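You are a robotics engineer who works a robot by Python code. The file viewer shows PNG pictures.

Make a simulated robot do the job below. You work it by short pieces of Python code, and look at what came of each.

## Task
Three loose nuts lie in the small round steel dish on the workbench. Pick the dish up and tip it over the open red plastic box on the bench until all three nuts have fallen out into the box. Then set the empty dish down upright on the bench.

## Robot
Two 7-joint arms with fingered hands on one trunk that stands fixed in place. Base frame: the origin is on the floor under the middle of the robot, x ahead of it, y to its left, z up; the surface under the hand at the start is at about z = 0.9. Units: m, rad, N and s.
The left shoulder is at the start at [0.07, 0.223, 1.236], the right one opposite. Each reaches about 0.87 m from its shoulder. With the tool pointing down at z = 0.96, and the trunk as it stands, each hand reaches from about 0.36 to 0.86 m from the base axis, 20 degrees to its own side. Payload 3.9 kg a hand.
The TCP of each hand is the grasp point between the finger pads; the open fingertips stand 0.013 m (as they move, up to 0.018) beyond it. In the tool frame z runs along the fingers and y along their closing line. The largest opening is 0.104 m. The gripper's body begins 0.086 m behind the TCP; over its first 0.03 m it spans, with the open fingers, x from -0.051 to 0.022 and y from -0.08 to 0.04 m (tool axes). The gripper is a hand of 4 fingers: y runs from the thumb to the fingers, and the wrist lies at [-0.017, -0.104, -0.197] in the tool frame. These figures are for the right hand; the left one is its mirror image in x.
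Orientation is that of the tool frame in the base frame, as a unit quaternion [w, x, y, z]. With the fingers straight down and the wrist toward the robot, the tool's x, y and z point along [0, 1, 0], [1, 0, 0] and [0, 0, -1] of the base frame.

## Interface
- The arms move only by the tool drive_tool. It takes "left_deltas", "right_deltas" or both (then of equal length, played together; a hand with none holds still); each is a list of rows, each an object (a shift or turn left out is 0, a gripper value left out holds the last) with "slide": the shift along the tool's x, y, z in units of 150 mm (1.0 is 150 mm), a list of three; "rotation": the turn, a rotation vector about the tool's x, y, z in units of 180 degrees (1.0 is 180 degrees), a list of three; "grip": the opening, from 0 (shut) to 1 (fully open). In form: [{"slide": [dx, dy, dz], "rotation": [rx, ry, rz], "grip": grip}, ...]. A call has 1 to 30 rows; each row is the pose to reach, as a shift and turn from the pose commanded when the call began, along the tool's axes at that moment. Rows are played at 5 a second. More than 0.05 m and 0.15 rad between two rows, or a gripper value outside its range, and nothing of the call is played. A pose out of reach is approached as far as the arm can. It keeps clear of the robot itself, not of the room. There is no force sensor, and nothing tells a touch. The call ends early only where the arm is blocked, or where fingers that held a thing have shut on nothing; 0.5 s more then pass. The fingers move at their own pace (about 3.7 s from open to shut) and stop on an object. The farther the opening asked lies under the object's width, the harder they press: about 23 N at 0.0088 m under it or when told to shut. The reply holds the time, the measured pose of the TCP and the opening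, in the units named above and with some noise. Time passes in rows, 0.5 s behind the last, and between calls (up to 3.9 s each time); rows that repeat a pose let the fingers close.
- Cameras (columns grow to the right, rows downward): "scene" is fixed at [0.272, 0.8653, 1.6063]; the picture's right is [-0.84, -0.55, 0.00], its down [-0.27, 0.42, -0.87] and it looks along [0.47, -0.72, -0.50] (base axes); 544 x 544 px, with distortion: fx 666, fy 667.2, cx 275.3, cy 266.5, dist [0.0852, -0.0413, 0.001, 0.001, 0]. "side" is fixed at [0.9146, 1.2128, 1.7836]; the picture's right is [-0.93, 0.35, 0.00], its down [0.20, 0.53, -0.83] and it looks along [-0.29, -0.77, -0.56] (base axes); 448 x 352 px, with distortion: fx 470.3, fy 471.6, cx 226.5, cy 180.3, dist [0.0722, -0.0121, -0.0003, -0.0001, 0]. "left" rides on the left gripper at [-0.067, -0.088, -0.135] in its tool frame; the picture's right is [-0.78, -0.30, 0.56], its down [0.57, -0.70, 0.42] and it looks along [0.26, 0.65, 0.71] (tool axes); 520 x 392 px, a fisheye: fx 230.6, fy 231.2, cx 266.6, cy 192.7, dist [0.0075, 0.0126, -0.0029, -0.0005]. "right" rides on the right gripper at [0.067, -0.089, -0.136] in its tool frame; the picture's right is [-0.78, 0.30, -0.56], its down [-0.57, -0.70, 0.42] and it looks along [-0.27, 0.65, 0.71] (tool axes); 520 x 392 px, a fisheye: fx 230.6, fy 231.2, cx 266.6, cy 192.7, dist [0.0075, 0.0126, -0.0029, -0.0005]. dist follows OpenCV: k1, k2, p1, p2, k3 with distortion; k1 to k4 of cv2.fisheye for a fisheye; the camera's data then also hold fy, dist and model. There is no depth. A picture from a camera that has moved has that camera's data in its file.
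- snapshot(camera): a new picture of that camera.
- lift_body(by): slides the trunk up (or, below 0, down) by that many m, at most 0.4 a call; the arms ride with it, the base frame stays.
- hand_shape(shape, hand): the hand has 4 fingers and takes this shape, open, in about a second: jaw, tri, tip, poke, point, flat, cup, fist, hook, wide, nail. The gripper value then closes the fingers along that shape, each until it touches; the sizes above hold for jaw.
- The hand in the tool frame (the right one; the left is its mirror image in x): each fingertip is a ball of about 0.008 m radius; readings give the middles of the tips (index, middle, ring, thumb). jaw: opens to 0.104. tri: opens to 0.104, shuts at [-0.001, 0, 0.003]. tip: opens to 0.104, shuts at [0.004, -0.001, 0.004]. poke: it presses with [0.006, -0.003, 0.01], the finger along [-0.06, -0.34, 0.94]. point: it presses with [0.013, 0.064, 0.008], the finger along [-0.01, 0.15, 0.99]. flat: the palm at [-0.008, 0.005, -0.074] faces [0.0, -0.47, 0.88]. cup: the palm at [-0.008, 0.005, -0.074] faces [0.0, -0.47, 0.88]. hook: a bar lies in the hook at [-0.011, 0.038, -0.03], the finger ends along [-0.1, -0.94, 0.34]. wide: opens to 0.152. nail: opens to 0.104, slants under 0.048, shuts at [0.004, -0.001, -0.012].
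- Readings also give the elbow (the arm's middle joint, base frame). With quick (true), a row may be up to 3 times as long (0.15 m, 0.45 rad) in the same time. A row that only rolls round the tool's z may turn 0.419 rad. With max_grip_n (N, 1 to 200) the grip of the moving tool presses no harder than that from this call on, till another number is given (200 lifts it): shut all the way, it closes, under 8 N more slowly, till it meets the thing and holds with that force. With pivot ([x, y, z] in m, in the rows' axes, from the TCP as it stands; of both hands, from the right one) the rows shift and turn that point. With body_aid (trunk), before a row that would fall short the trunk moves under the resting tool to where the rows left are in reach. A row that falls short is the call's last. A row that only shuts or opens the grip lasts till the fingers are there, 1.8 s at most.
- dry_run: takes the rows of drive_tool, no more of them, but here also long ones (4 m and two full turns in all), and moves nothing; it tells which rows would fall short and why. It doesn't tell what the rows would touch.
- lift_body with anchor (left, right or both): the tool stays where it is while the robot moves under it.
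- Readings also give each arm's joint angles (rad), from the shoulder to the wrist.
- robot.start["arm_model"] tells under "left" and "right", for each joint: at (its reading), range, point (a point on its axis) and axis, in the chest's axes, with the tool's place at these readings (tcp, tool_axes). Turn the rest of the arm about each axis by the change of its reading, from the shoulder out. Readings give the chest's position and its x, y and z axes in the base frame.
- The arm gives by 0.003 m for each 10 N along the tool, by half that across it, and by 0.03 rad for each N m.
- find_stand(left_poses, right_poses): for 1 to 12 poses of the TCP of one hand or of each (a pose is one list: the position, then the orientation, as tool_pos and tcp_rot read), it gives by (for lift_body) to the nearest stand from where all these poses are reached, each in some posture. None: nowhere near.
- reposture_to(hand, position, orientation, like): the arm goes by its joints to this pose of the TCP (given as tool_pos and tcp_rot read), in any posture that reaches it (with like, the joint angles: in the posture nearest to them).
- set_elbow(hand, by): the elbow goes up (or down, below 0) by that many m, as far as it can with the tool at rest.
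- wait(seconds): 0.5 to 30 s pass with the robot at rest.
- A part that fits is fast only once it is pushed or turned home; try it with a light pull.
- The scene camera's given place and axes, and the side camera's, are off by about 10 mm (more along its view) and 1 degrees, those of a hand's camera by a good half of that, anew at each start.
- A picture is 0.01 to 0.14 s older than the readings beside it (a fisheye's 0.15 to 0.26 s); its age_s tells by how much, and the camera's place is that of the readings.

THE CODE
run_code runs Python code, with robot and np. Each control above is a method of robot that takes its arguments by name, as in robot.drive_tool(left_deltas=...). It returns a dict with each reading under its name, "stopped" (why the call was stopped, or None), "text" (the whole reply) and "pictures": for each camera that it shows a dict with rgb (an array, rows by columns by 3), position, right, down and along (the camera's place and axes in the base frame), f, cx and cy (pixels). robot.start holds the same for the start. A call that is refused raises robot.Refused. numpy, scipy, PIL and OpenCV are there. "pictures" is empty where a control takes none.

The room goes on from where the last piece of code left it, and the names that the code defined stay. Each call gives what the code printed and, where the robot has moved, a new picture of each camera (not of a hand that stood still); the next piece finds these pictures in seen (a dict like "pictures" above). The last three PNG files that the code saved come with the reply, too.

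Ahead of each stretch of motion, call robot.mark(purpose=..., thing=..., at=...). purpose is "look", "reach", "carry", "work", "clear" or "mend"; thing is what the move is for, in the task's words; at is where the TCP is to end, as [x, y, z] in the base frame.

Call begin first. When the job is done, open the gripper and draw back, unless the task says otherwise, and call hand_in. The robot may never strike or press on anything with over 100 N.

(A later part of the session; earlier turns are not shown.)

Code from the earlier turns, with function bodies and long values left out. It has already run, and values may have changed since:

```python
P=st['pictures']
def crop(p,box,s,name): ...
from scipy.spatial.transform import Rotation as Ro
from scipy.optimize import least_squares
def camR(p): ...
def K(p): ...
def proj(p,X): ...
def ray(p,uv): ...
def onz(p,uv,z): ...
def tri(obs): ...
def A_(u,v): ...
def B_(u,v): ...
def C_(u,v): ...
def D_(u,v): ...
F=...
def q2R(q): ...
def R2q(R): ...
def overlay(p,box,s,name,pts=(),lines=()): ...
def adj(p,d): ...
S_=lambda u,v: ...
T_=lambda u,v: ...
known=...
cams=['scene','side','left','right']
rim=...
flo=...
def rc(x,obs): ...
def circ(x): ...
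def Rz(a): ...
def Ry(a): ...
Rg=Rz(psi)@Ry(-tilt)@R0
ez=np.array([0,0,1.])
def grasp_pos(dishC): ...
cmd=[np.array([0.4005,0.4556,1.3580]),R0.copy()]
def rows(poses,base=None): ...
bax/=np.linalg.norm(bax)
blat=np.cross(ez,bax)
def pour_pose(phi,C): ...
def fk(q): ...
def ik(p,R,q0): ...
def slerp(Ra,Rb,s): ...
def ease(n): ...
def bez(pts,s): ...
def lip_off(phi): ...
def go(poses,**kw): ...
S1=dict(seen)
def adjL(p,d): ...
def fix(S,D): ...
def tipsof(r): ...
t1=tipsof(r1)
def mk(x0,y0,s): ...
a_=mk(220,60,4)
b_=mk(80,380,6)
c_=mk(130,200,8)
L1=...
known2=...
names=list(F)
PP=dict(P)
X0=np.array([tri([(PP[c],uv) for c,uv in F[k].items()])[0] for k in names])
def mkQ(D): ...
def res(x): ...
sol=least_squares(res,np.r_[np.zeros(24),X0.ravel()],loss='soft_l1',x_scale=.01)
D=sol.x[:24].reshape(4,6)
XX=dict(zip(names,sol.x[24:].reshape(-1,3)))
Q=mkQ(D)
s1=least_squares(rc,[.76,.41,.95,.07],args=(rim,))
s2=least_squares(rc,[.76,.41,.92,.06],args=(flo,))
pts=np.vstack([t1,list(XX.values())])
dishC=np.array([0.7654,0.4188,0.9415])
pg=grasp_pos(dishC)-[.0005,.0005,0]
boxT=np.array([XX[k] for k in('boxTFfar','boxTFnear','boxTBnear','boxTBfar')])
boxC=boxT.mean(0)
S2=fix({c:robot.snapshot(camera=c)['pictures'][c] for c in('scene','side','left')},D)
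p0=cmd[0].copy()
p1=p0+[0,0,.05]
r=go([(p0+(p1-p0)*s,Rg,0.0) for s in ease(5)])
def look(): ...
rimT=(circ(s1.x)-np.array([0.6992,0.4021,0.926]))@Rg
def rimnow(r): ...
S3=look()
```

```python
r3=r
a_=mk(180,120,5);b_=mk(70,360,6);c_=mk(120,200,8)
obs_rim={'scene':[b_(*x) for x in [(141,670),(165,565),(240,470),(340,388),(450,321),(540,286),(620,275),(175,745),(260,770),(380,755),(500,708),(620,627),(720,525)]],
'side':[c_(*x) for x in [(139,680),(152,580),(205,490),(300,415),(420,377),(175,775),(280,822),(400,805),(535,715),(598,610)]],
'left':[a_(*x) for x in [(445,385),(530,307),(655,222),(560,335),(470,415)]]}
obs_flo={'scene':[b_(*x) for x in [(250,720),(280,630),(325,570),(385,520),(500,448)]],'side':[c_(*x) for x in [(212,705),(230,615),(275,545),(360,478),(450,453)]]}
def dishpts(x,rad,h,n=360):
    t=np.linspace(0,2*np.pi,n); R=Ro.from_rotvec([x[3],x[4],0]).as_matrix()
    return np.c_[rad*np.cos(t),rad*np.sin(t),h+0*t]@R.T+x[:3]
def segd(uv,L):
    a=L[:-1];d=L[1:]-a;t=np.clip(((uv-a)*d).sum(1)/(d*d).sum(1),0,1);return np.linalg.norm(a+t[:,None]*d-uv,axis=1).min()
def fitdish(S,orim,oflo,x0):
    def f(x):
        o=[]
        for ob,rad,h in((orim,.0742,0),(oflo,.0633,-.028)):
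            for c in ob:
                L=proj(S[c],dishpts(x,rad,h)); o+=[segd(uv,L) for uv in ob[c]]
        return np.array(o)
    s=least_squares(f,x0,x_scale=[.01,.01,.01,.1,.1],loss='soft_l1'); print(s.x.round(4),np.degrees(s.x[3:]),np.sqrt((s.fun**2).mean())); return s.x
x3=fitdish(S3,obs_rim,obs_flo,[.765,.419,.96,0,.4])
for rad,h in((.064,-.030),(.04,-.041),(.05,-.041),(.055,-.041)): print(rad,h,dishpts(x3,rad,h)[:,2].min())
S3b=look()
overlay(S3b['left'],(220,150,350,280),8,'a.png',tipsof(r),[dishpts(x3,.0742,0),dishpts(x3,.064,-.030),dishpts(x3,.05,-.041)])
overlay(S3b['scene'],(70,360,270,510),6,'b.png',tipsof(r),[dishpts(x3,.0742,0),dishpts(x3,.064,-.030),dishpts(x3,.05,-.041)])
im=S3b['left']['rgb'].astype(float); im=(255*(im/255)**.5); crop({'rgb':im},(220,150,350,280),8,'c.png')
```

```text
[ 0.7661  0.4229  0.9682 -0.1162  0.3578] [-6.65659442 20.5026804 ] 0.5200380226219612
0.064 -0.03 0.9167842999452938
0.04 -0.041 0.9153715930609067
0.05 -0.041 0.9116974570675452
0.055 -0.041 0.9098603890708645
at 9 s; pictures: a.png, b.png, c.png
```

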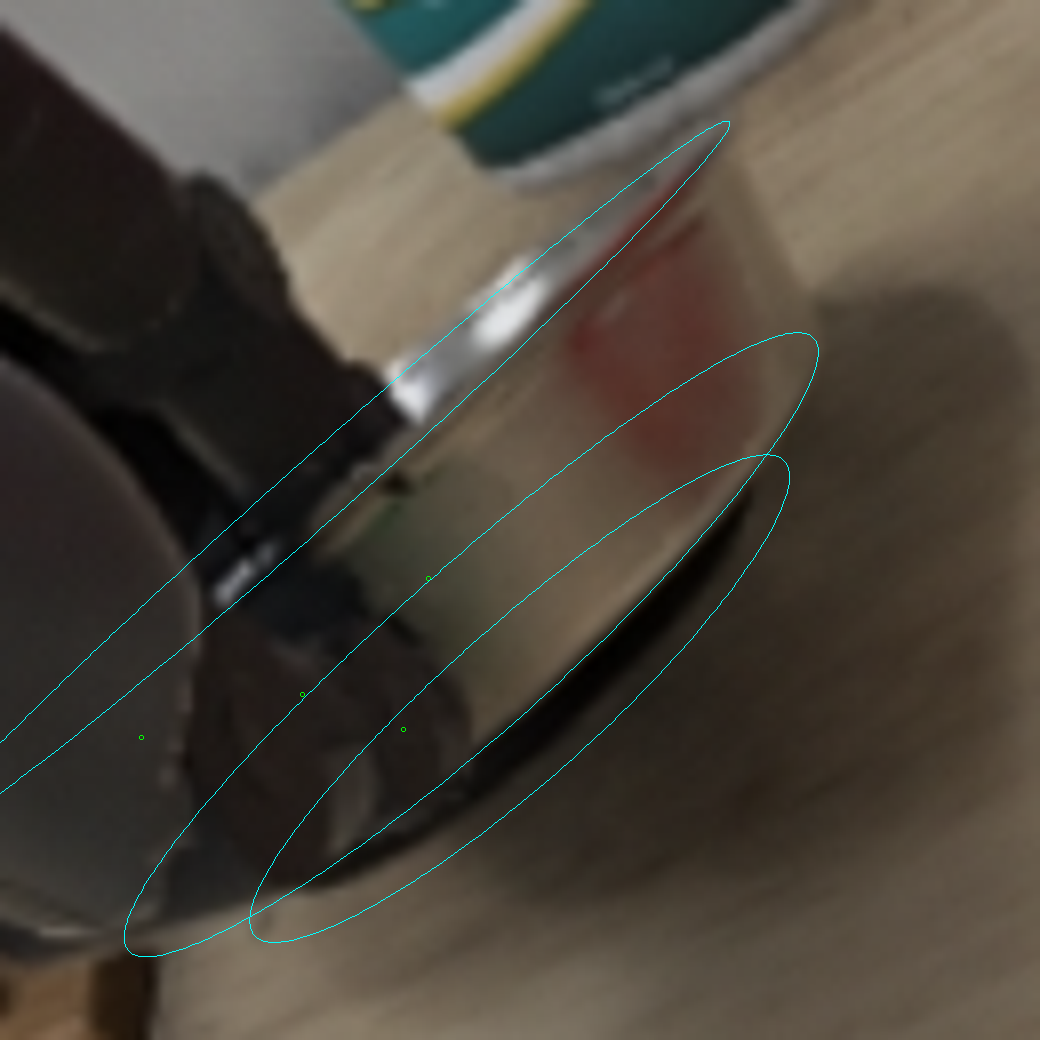

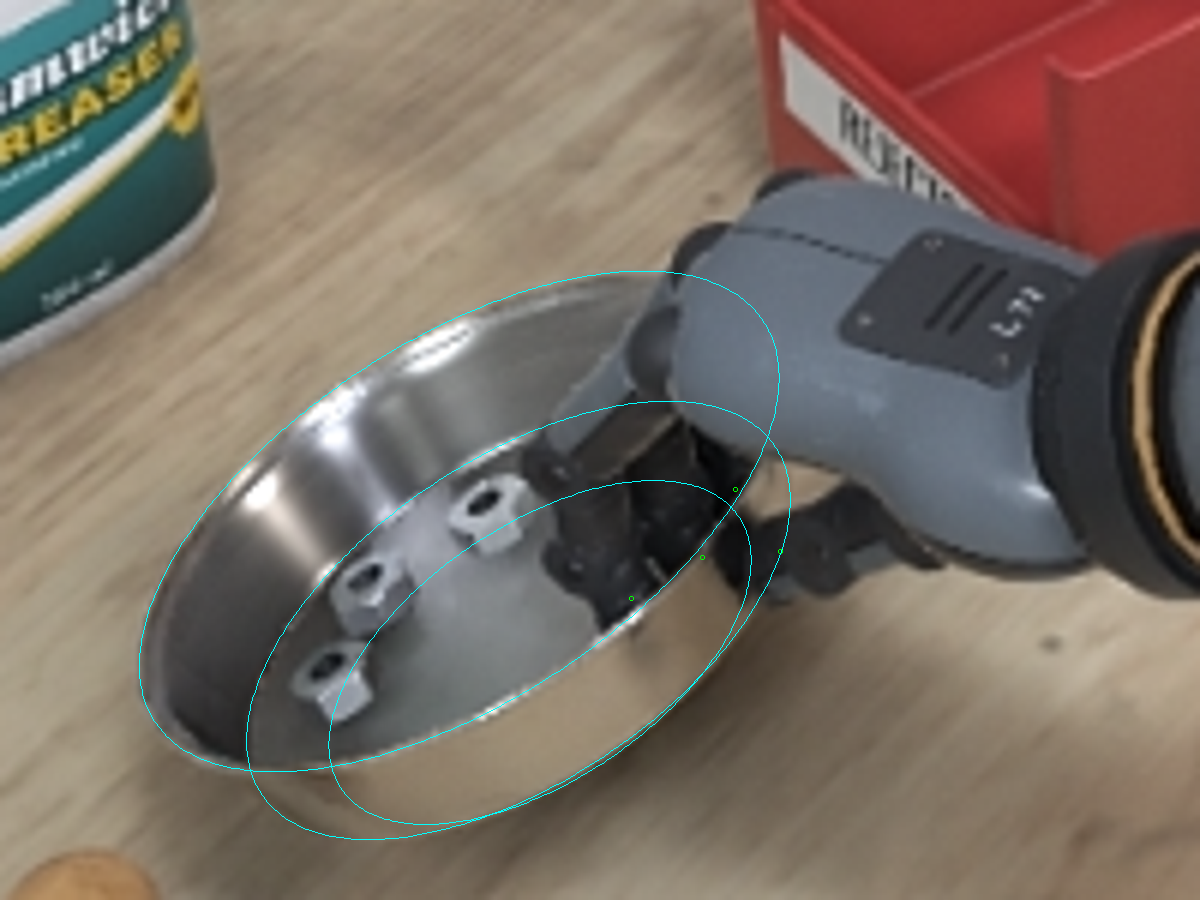

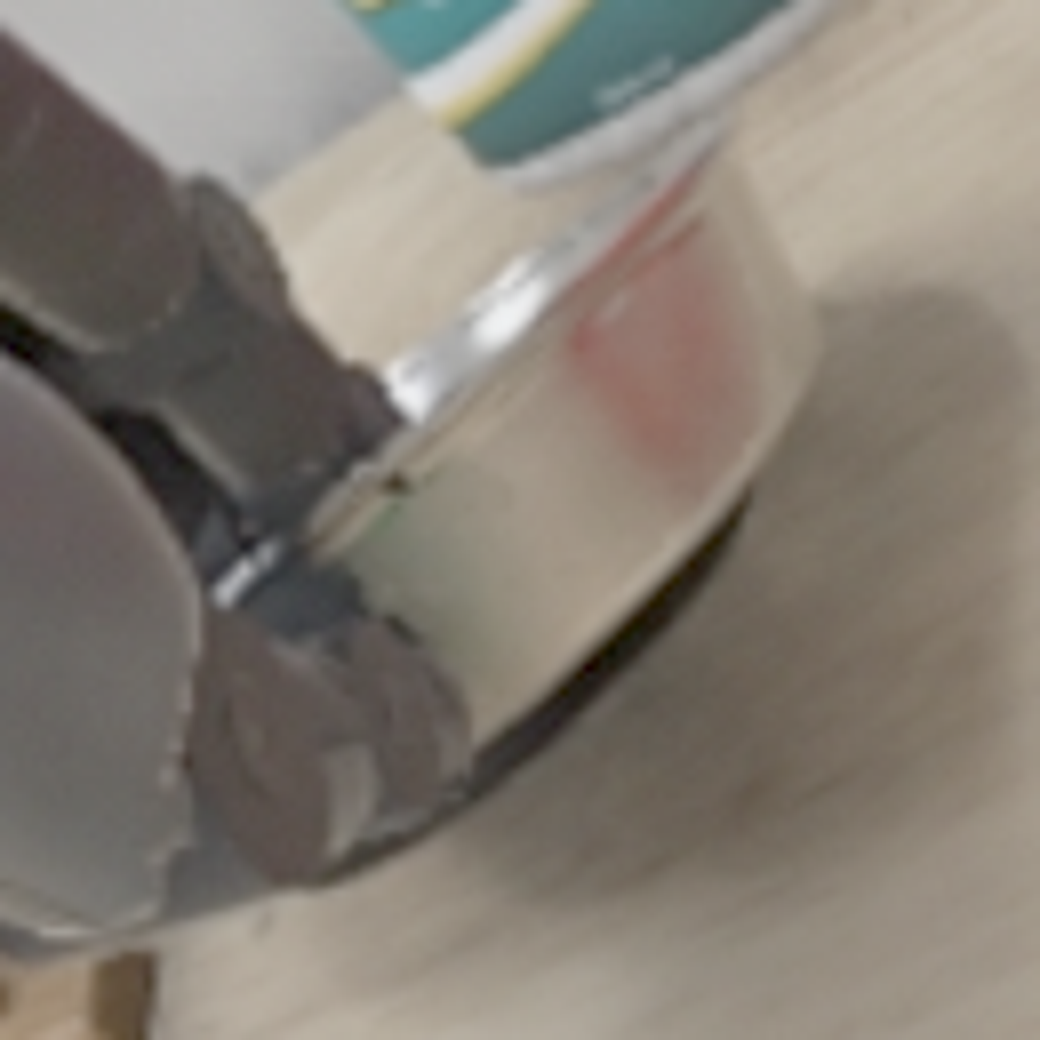

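```python
Rd3=Ro.from_rotvec([x3[3],x3[4],0]).as_matrix()
cT=cmd[1].T@(x3[:3]-cmd[0]); nT=cmd[1].T@Rd3@ez
Rlev=Rd3.T@cmd[1]
print('centre in tool',cT,nT,'level:',(Rlev@cT).round(4),Rlev.round(3))
Rl2=Rz(-5)@Rlev
axis=Rz(0)@np.array([np.cos(np.radians(17)),0,-np.sin(np.radians(17))])
def dish_pose(C,R): return (np.array(C)-R@cT,R,0.0)
def pour(phi):
    R=Ro.from_rotvec(axis*np.radians(phi)).as_matrix()@Rl2
    lo_,n=lip_off(phi)
    lip=boxC+bax*np.interp(phi,[0,60,130],[-.02,-.025,-.025])+blat*0.004; lip[2]=np.interp(phi,[0,40,85,120],[1.10,1.068,1.035,1.028])
    return dish_pose(lip-lo_,R)
dishT=np.vstack([(dishpts(x3,a,h,48)-cmd[0])@cmd[1] for a,h in((.075,0),(.07,-.015),(.065,-.03),(.044,-.041),(.02,-.041))])
edges=np.vstack([np.linspace(boxT[i],boxT[(i+1)%4],80) for i in (1,2,3)])
handT=np.array([[0,-.01,0],[0,-.03,-.03],[-.005,-.045,-.06],[-.01,.02,-.03],[-.01,.02,-.06]])
from scipy.spatial.distance import cdist
def report(path):
    q=np.array(r['left_joint angles']); pp,Rp=cmd
    for p,R,g in path:
        q=ik(p,R,q);J=fk(q)[2];n=R@nT
        print('tilt',round(np.degrees(np.arccos(np.clip(n[2],-1,1)))),'az',round(np.degrees(np.arctan2(n[1],n[0]))),'tcp',p.round(3),'clr',cdist(dishT@R.T+p,edges).min().round(3),cdist(handT@R.T+p,edges).min().round(3),'cam',(p+R@[-.067,-.088,-.135]).round(2),'wr',J[5].round(2),'step',np.linalg.norm(p-pp).round(3),round(Ro.from_matrix(Rp.T@R).magnitude(),3),q[4:].round(2)); pp,Rp=p,R
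C0=x3[:3]; pe=pour(0); Ce=pe[0]+pe[1]@cT
N=16
carry=[dish_pose(bez([C0,C0+[0,0,.13],[.755,.38,1.105],Ce],s),Rz(-5*s)@slerp(cmd[1],Rlev,ease(8)[min(i,7)])) for i,s in enumerate(ease(N))]
report(carry+[pour(a) for a in range(8,137,8)])
print(robot.dry_run(left_deltas=rows(carry+[pour(a) for a in range(10,141,10)]))['text'])
```

```text
centre in tool [0.0144819  0.05921092 0.03719102] [ 0.08256909  0.71753176 -0.69161443] level: [0.0662 0.0199 0.018 ] [[-0.102  0.696  0.71 ]
 [ 0.991  0.012  0.131]
 [ 0.083  0.718 -0.692]]
tilt 21 az 18 tcp [0.698 0.402 0.98 ] clr 0.085 0.103 cam [0.57 0.32 1.06] wr [0.52 0.4  1.11] step 0.003 0.016 [ 0.32 -0.61  0.88]
tilt 18 az 18 tcp [0.698 0.402 0.989] clr 0.081 0.102 cam [0.56 0.32 1.07] wr [0.51 0.4  1.11] step 0.009 0.043 [ 0.26 -0.59  0.9 ]
tilt 15 az 18 tcp [0.697 0.402 1.001] clr 0.076 0.102 cam [0.56 0.32 1.07] wr [0.5  0.4  1.11] step 0.013 0.06 [ 0.18 -0.57  0.91]
tilt 11 az 17 tcp [0.697 0.4   1.016] clr 0.073 0.102 cam [0.55 0.32 1.07] wr [0.5  0.4  1.12] step 0.015 0.069 [ 0.09 -0.54  0.93]
tilt 7 az 17 tcp [0.696 0.396 1.031] clr 0.072 0.102 cam [0.55 0.32 1.08] wr [0.49 0.39 1.12] step 0.015 0.069 [-0.01 -0.51  0.94]
tilt 3 az 16 tcp [0.695 0.39  1.044] clr 0.069 0.101 cam [0.54 0.31 1.08] wr [0.48 0.39 1.12] step 0.015 0.061 [-0.09 -0.48  0.95]
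tilt 1 az 16 tcp [0.694 0.381 1.056] clr 0.064 0.095 cam [0.54 0.3  1.08] wr [0.48 0.38 1.12] step 0.015 0.043 [-0.14 -0.48  0.95]
tilt 0 az -161 tcp [0.691 0.368 1.067] clr 0.057 0.086 cam [0.54 0.29 1.09] wr [0.48 0.37 1.13] step 0.017 0.018 [-0.16 -0.5   0.95]
tilt 0 az -162 tcp [0.688 0.352 1.075] clr 0.051 0.077 cam [0.53 0.27 1.1 ] wr [0.47 0.35 1.14] step 0.019 0.008 [-0.16 -0.54  0.95]
tilt 0 az -162 tcp [0.685 0.332 1.08 ] clr 0.046 0.066 cam [0.53 0.26 1.1 ] wr [0.47 0.33 1.14] step 0.02 0.008 [-0.17 -0.59  0.95]
tilt 0 az -164 tcp [0.681 0.311 1.083] clr 0.04 0.059 cam [0.53 0.24 1.11] wr [0.47 0.32 1.15] step 0.022 0.007 [-0.19 -0.63  0.95]
tilt 0 az -169 tcp [0.678 0.289 1.084] clr 0.036 0.057 cam [0.52 0.22 1.11] wr [0.46 0.29 1.15] step 0.022 0.007 [-0.22 -0.67  0.95]
tilt 0 az -169 tcp [0.675 0.268 1.084] clr 0.036 0.055 cam [0.52 0.2  1.11] wr [0.46 0.28 1.15] step 0.021 0.006 [-0.26 -0.71  0.95]
tilt 0 az -166 tcp [0.672 0.251 1.084] clr 0.036 0.054 cam [0.52 0.18 1.11] wr [0.46 0.26 1.15] step 0.018 0.004 [-0.28 -0.74  0.96]
tilt 0 az -170 tcp [0.671 0.239 1.083] clr 0.036 0.053 cam [0.51 0.17 1.11] wr [0.46 0.25 1.15] step 0.012 0.003 [-0.3  -0.76  0.96]
tilt 0 az -149 tcp [0.67  0.235 1.083] clr 0.036 0.053 cam [0.51 0.16 1.11] wr [0.46 0.24 1.15] step 0.004 0.001 [-0.31 -0.77  0.96]
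tilt 8 az -91 tcp [0.671 0.24  1.084] clr 0.039 0.054 cam [0.51 0.17 1.1 ] wr [0.46 0.25 1.15] step 0.005 0.14 [-0.29 -0.75  0.89]
tilt 15 az -92 tcp [0.673 0.244 1.086] clr 0.042 0.056 cam [0.51 0.18 1.09] wr [0.46 0.25 1.15] step 0.005 0.14 [-0.27 -0.73  0.81]
tilt 23 az -94 tcp [0.674 0.247 1.089] clr 0.044 0.059 cam [0.51 0.19 1.09] wr [0.46 0.26 1.15] step 0.004 0.14 [-0.25 -0.71  0.73]
tilt 31 az -95 tcp [0.676 0.249 1.092] clr 0.043 0.063 cam [0.51 0.2  1.08] wr [0.46 0.26 1.16] step 0.004 0.14 [-0.23 -0.69  0.66]
tilt 38 az -96 tcp [0.677 0.249 1.095] clr 0.043 0.066 cam [0.51 0.21 1.08] wr [0.46 0.26 1.16] step 0.003 0.14 [-0.2  -0.68  0.57]
tilt 46 az -97 tcp [0.678 0.248 1.099] clr 0.043 0.07 cam [0.51 0.22 1.08] wr [0.47 0.26 1.17] step 0.004 0.14 [-0.18 -0.67  0.48]
tilt 53 az -99 tcp [0.68  0.246 1.102] clr 0.043 0.074 cam [0.51 0.22 1.08] wr [0.47 0.25 1.17] step 0.004 0.14 [-0.16 -0.67  0.39]
tilt 61 az -100 tcp [0.68  0.242 1.104] clr 0.043 0.078 cam [0.51 0.23 1.08] wr [0.47 0.25 1.18] step 0.005 0.14 [-0.13 -0.67  0.29]
tilt 68 az -102 tcp [0.681 0.237 1.107] clr 0.04 0.081 cam [0.51 0.24 1.08] wr [0.47 0.24 1.18] step 0.005 0.14 [-0.11 -0.68  0.18]
tilt 76 az -104 tcp [0.681 0.232 1.108] clr 0.036 0.081 cam [0.51 0.24 1.08] wr [0.47 0.24 1.18] step 0.006 0.14 [-0.08 -0.69  0.07]
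tilt 83 az -106 tcp [0.68  0.225 1.11 ] clr 0.032 0.079 cam [0.51 0.24 1.09] wr [0.47 0.23 1.18] step 0.007 0.14 [-0.05 -0.71 -0.05]
tilt 91 az -108 tcp [0.679 0.218 1.114] clr 0.032 0.079 cam [0.51 0.25 1.09] wr [0.47 0.22 1.19] step 0.008 0.14 [-0.01 -0.73 -0.18]
tilt 98 az -111 tcp [0.677 0.21  1.117] clr 0.03 0.078 cam [0.51 0.25 1.1 ] wr [0.47 0.21 1.19] step 0.008 0.14 [ 0.02 -0.76 -0.31]
tilt 105 az -113 tcp [0.675 0.202 1.119] clr 0.029 0.076 cam [0.51 0.25 1.11] wr [0.46 0.2  1.19] step 0.008 0.14 [ 0.05 -0.79 -0.43]
tilt 112 az -117 tcp [0.672 0.195 1.12 ] clr 0.028 0.075 cam [0.51 0.25 1.12] wr [0.46 0.19 1.19] step 0.008 0.14 [ 0.07 -0.82 -0.56]
tilt 119 az -121 tcp [0.668 0.188 1.121] clr 0.028 0.074 cam [0.5  0.25 1.13] wr [0.46 0.19 1.19] step 0.008 0.14 [ 0.1  -0.86 -0.68]
tilt 125 az -126 tcp [0.663 0.182 1.122] clr 0.029 0.074 cam [0.5  0.25 1.14] wr [0.45 0.18 1.19] step 0.008 0.14 [ 0.12 -0.9  -0.81]
every row is in reach
left fingertips at the last pose, as now bent (base frame): [[0.664, 0.18, 1.109], [0.666, 0.167, 1.123], [0.666, 0.148, 1.129], [0.659, 0.182, 1.126]]
at 9 s; pictures: scene, side
```

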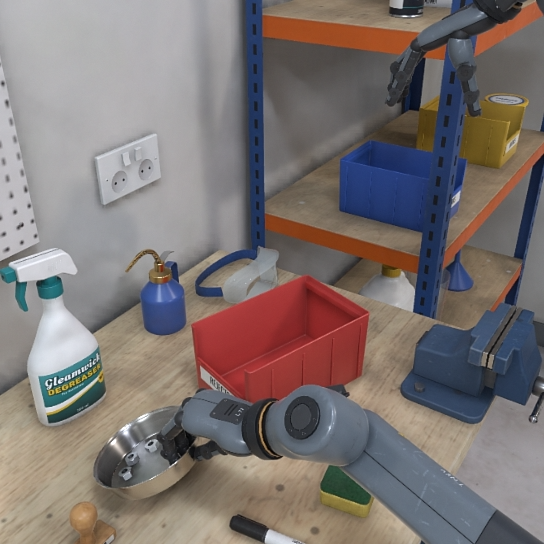

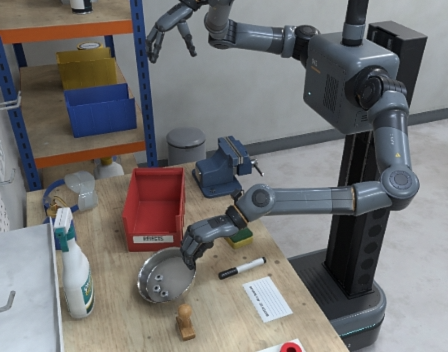

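```python
C1=np.array([.760,.385,1.098])
up=[dish_pose(bez([C0,C0+[0,0,.09],C1],s),Rz(-2*s)@slerp(cmd[1],Rlev,s)) for s in ease(9)]
robot.mark(purpose='carry',thing='small round steel dish',at=pe[0].tolist())
r=go(up)
S4=look()
def pred(r):
    R=q2R(r['left_tcp_rot']); n=R@nT; v=np.cross(ez,n); v=v/np.linalg.norm(v)*np.arccos(n[2])
    return np.r_[np.array(r['left_tool_pos'])+R@cT,v[:2]]
def show(S,x):
    L=[dishpts(x,.0742,0)]
    overlay(S['left'],(180,120,380,320),5,'a.png',tipsof(r),L)
    for c,n,w,s in(('scene','b.png',100,5),('side','c.png',65,8)):
        u,v=proj(S[c],x[:3])[0].astype(int); overlay(S[c],(u-w,v-w,u+w,v+w),s,n,tipsof(r),L)
show(S4,pred(r))
```

```text
time_s: 11.3
left_tool_pos: [0.6928, 0.3661, 1.0804]
left_tcp_rot: [0.239, 0.641, 0.66, 0.311]
left_gripper_width: 0.0002
left_shape: jaw
left_fingertips: [[-0.0078, 0.0107, 0.0039], [0.0111, 0.0071, 0.0034], [0.0309, 0.0123, 0.0005], [0.0, -0.0043, 0.0019]]
left_joint angles: [0.195, 0.885, -0.229, 1.805, -0.131, -0.536, 0.96]
left_elbow: [0.1496, 0.4364, 1.057]
right_tool_pos: [0.6047, -0.0504, 1.3232]
right_tcp_rot: [-0.001, 0.706, 0.708, 0.0]
right_gripper_width: 0.1035
right_shape: jaw
right_fingertips: [[0.012, 0.0596, 0.0027], [-0.0118, 0.0606, 0.004], [-0.0353, 0.0595, -0.0006], [-0.0007, -0.0607, 0.0011]]
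right_joint angles: [1.531, 0.681, -0.663, 1.651, 1.045, -1.92, 1.023]
right_elbow: [0.3659, -0.299, 1.2891]
left joints allow a turn about the tool's z of: [5.585, -3.491]
trunk travel left (down, up): [-0.688, 0.252]
chest position: [0.0012, 0.0, 1.2357]
chest axes: [[1.0, 0.0, -0.0008], [0.0, 1.0, -0.0003], [0.0008, 0.0003, 1.0]]
err [-0.0004 -0.0013  0.0004] [ 0.0005  0.0012 -0.0031]
at 11 s; pictures: scene, left, side, a.png, b.png, c.png
```

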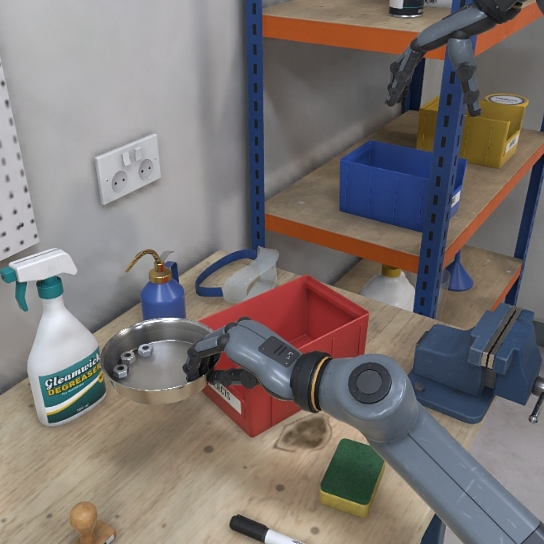

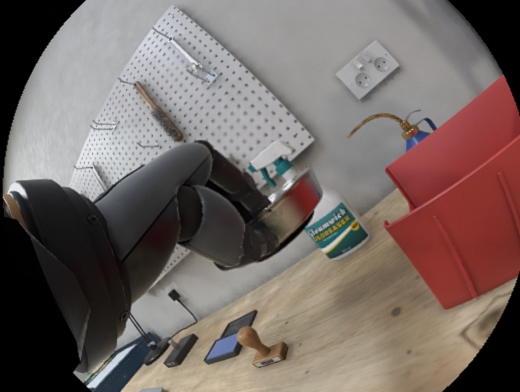

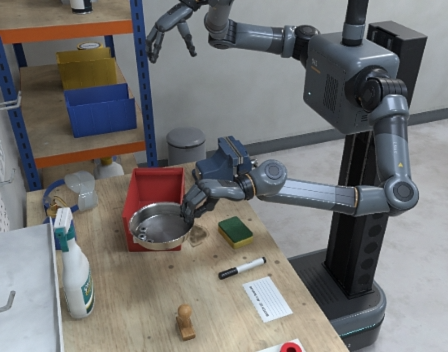

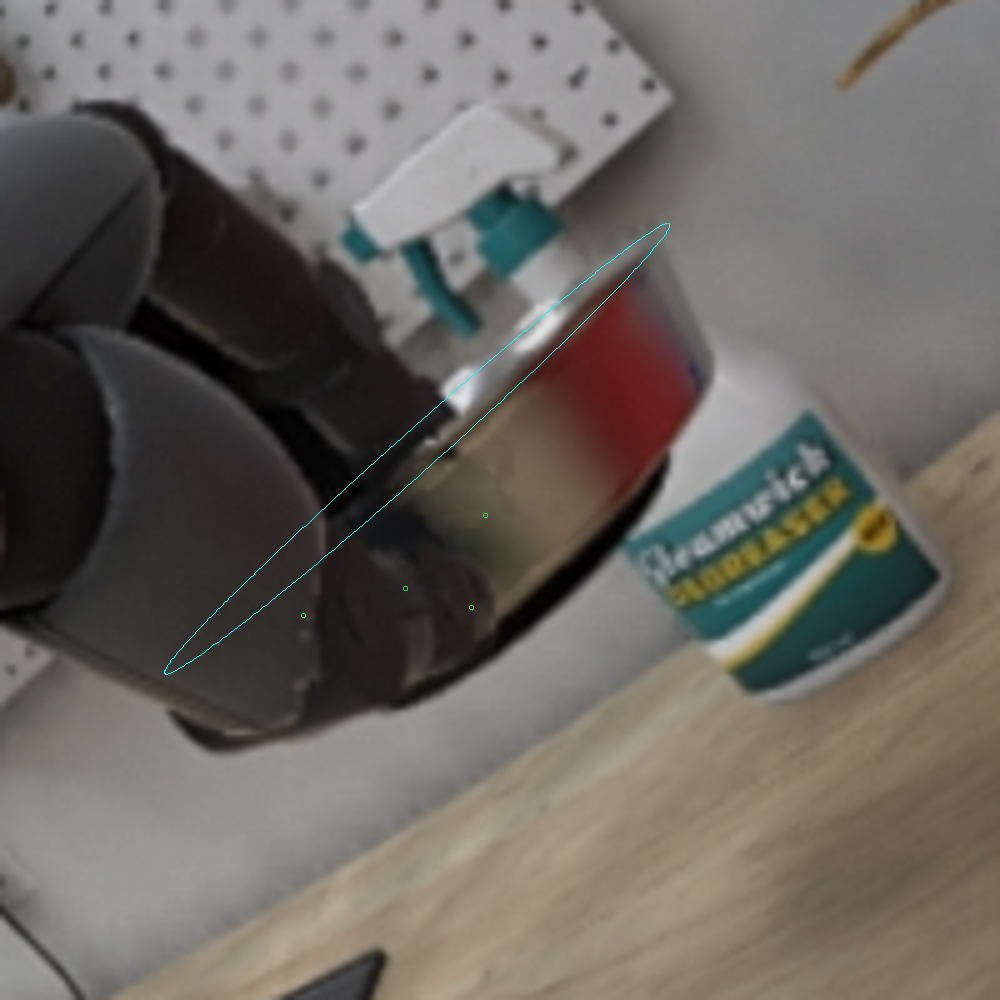

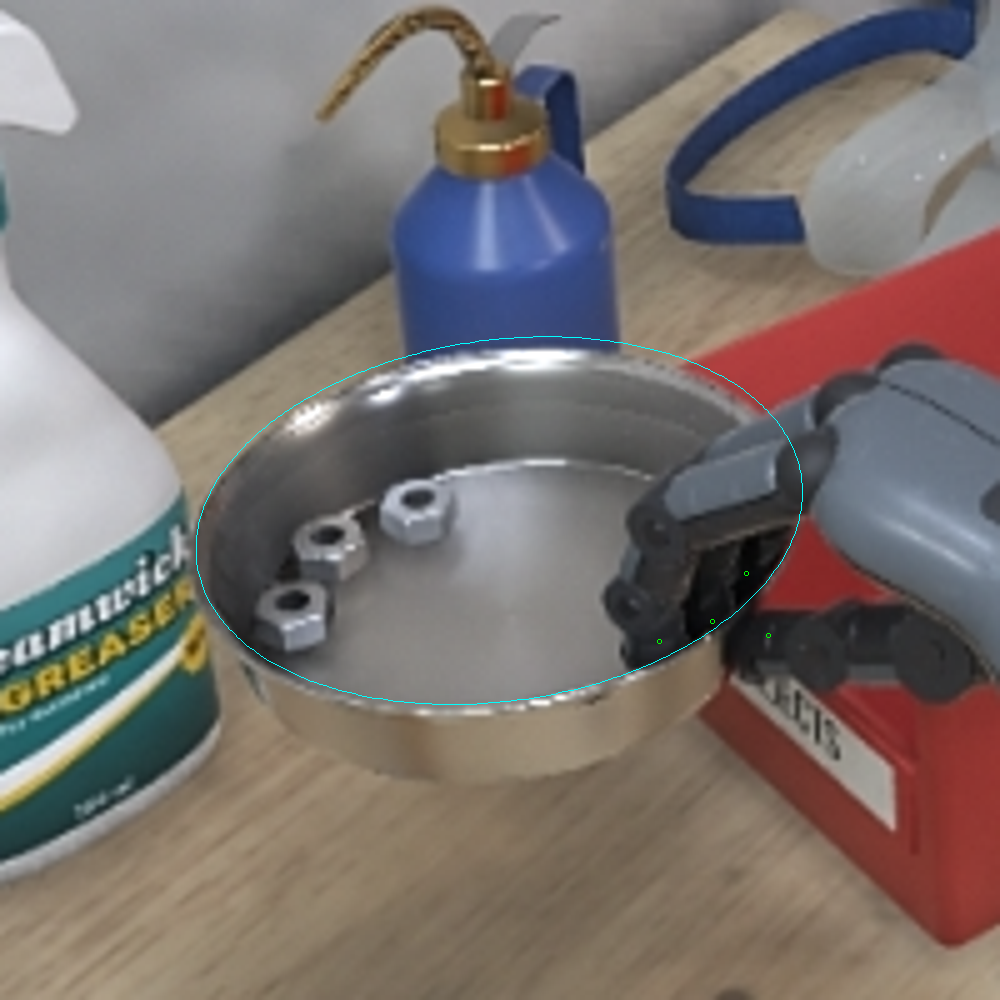

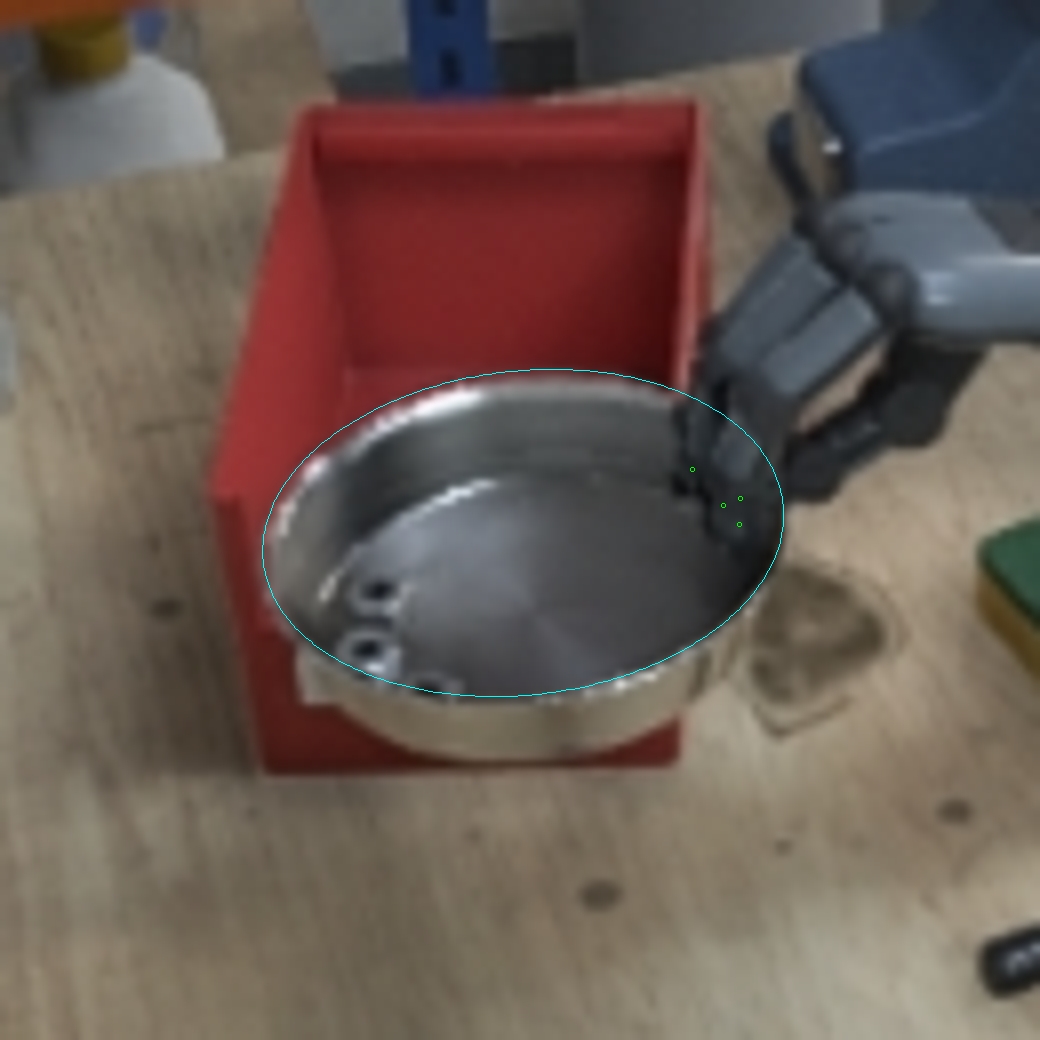

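```python
Rs=cmd[1].copy()
over=[dish_pose(C1+(Ce-C1)*s,slerp(Rs,Rl2,s)) for s in ease(7)]
robot.mark(purpose='carry',thing='small round steel dish',at=pe[0].tolist())
r=go(over)
if r['stopped'] is None:
    robot.mark(purpose='work',thing='small round steel dish, tipped over the red plastic box',at=pour(124)[0].tolist())
    r=go([pour(a) for a in (3,9,16,23,30,37,44,51,57,62)])
S5=look(); show(S5,pred(r))
```

```text
time_s: 13.2
left_tool_pos: [0.6704, 0.2341, 1.0831]
left_tcp_rot: [0.245, 0.658, 0.644, 0.303]
left_gripper_width: 0.0003
left_shape: jaw
left_fingertips: [[-0.0078, 0.0107, 0.0039], [0.0114, 0.0064, 0.0036], [0.0309, 0.0123, 0.0005], [0.0005, -0.0058, 0.002]]
left_joint angles: [0.269, 0.731, -0.412, 1.97, -0.302, -0.784, 0.981]
left_elbow: [0.1717, 0.4031, 1.0308]
right_tool_pos: [0.6045, -0.0508, 1.3228]
right_tcp_rot: [-0.001, 0.707, 0.707, 0.0]
right_gripper_width: 0.1035
right_shape: jaw
right_fingertips: [[0.012, 0.0596, 0.0027], [-0.0118, 0.0606, 0.004], [-0.0353, 0.0595, -0.0006], [-0.0007, -0.0607, 0.0011]]
right_joint angles: [1.529, 0.681, -0.663, 1.653, 1.044, -1.918, 1.025]
right_elbow: [0.3664, -0.2989, 1.2933]
left joints allow a turn about the tool's z of: [1.047, -2.443]
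trunk travel left (down, up): [-0.688, 0.252]
chest position: [0.0009, -0.0003, 1.2357]
chest axes: [[1.0, 0.0, -0.0005], [0.0, 1.0, -0.0001], [0.0005, 0.0001, 1.0]]
err [ 0.0002 -0.0008 -0.0002] [ 0.0006  0.0064 -0.0012]
time_s: 15.6
left_tool_pos: [0.6788, 0.2424, 1.1036]
left_tcp_rot: [-0.066, 0.781, 0.303, 0.542]
left_gripper_width: 0.0003
left_shape: jaw
left_fingertips: [[-0.0081, 0.0088, 0.0037], [0.0109, 0.0071, 0.0045], [0.0309, 0.0127, 0.0], [0.0005, -0.0058, 0.002]]
left_joint angles: [0.55, 1.192, -0.77, 1.991, -0.152, -0.67, 0.339]
left_elbow: [0.2004, 0.47, 1.1517]
right_tool_pos: [0.6045, -0.0506, 1.3232]
right_tcp_rot: [-0.001, 0.707, 0.707, 0.0]
right_gripper_width: 0.1035
right_shape: jaw
right_fingertips: [[0.012, 0.0596, 0.0027], [-0.0118, 0.0606, 0.004], [-0.0353, 0.0595, -0.0006], [-0.0007, -0.0607, 0.0011]]
right_joint angles: [1.527, 0.682, -0.663, 1.655, 1.044, -1.918, 1.025]
right_elbow: [0.3632, -0.3034, 1.2947]
left joints allow a turn about the tool's z of: [4.363, -3.142]
trunk travel left (down, up): [-0.688, 0.252]
chest position: [0.0007, -0.0, 1.2366]
chest axes: [[1.0, 0.0, -0.0006], [0.0, 1.0, -0.0002], [0.0006, 0.0002, 1.0]]
err [-0.0014 -0.0011 -0.0002] [ 0.0006 -0.0013  0.0011]
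at 16 s; pictures: scene, left, side, a.png, b.png, c.png
```

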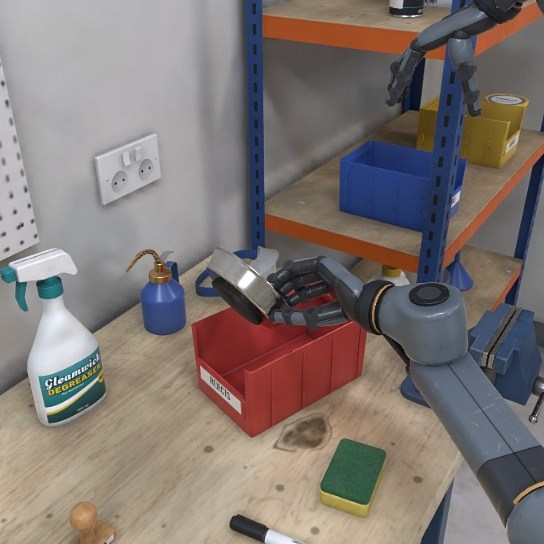

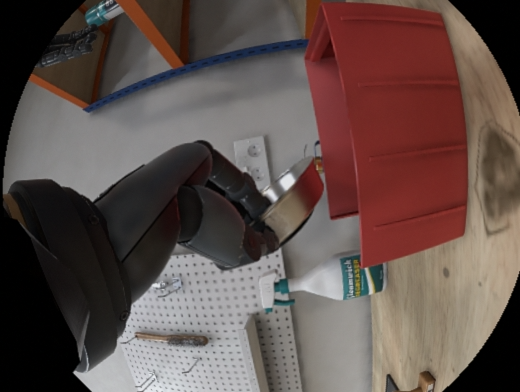

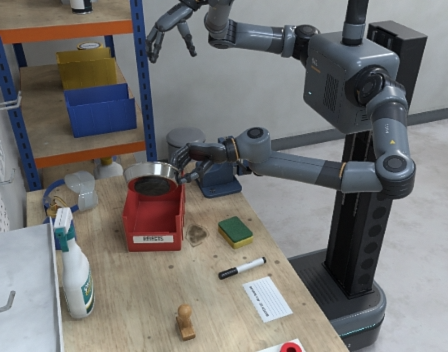

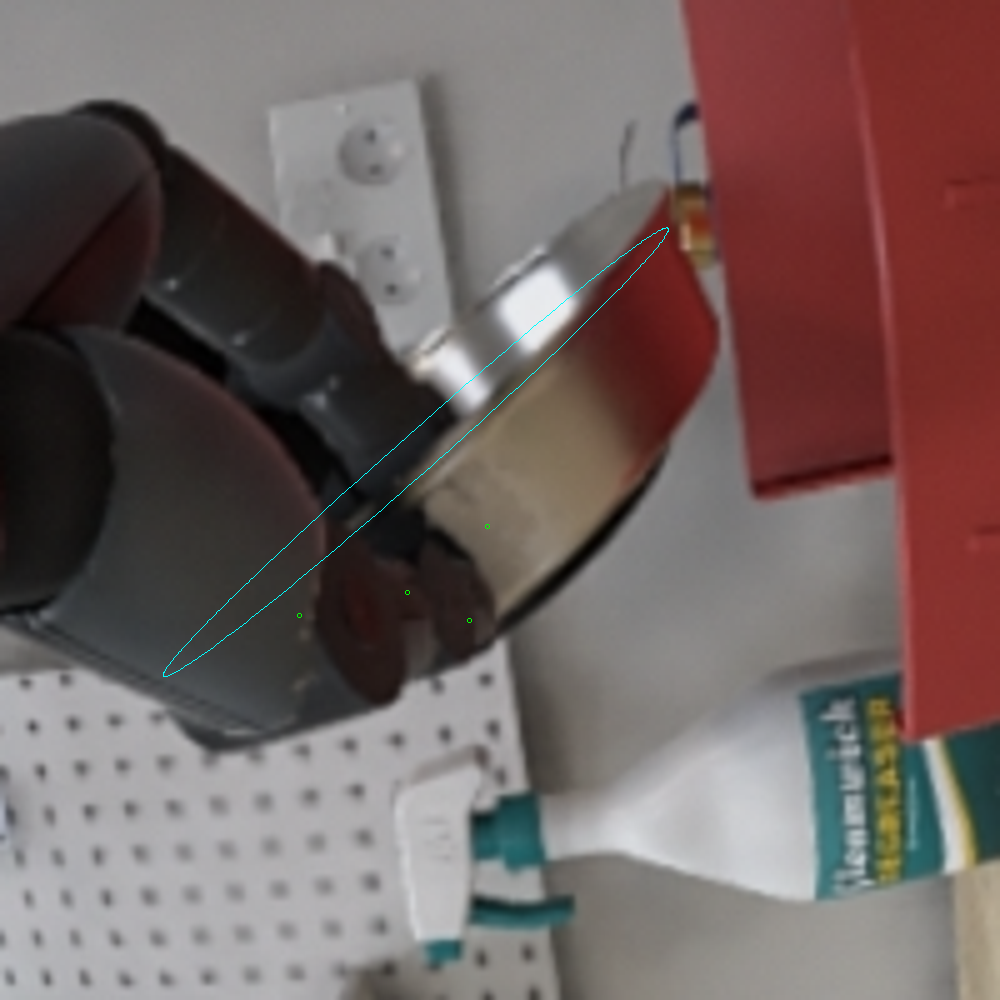

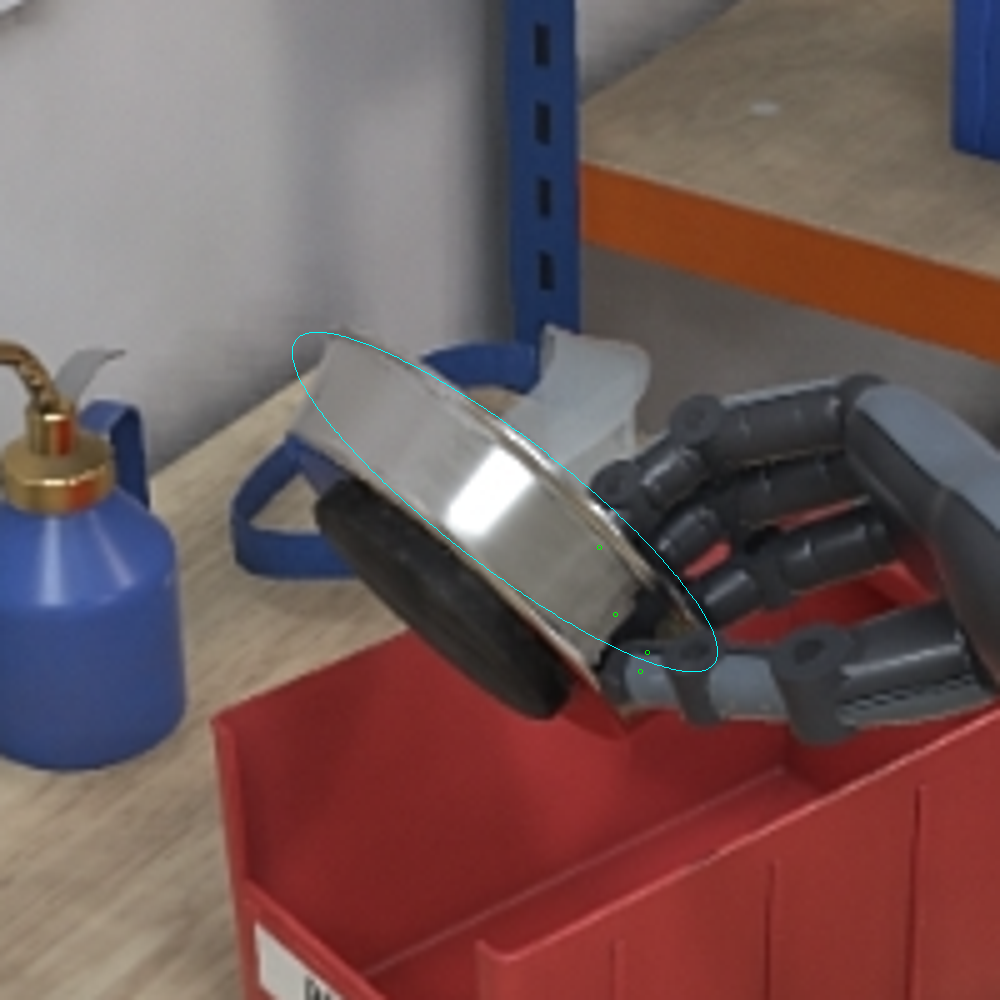

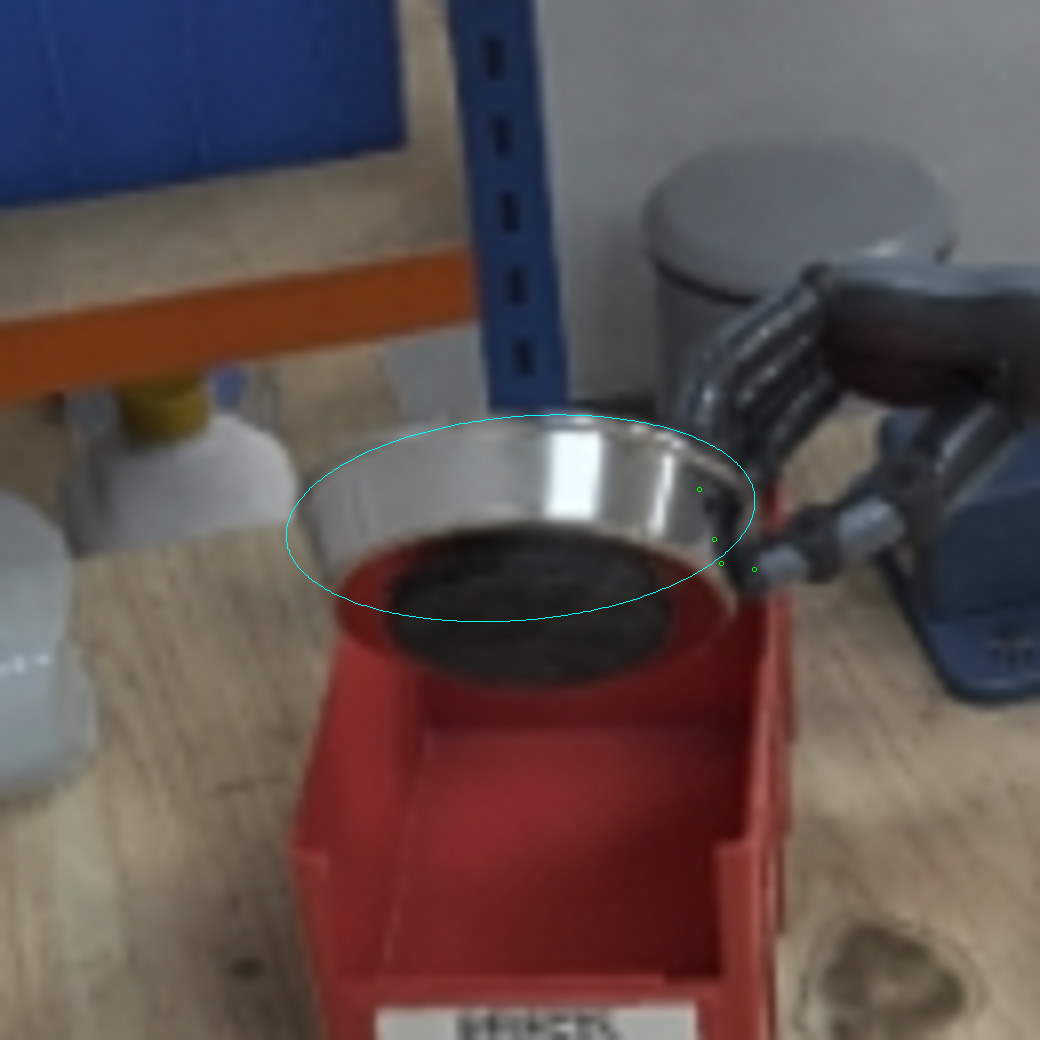

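```python
def look(): return fix({c:robot.snapshot(camera=c)['pictures'][c] for c in('scene','side','left','right')},D)
S5=look(); r5=r
overlay(S5['right'],(30,80,210,260),6,'a.png',tipsof(r),[dishpts(pred(r),.0742,0)])
```

```text
at 16 s; pictures: a.png
```

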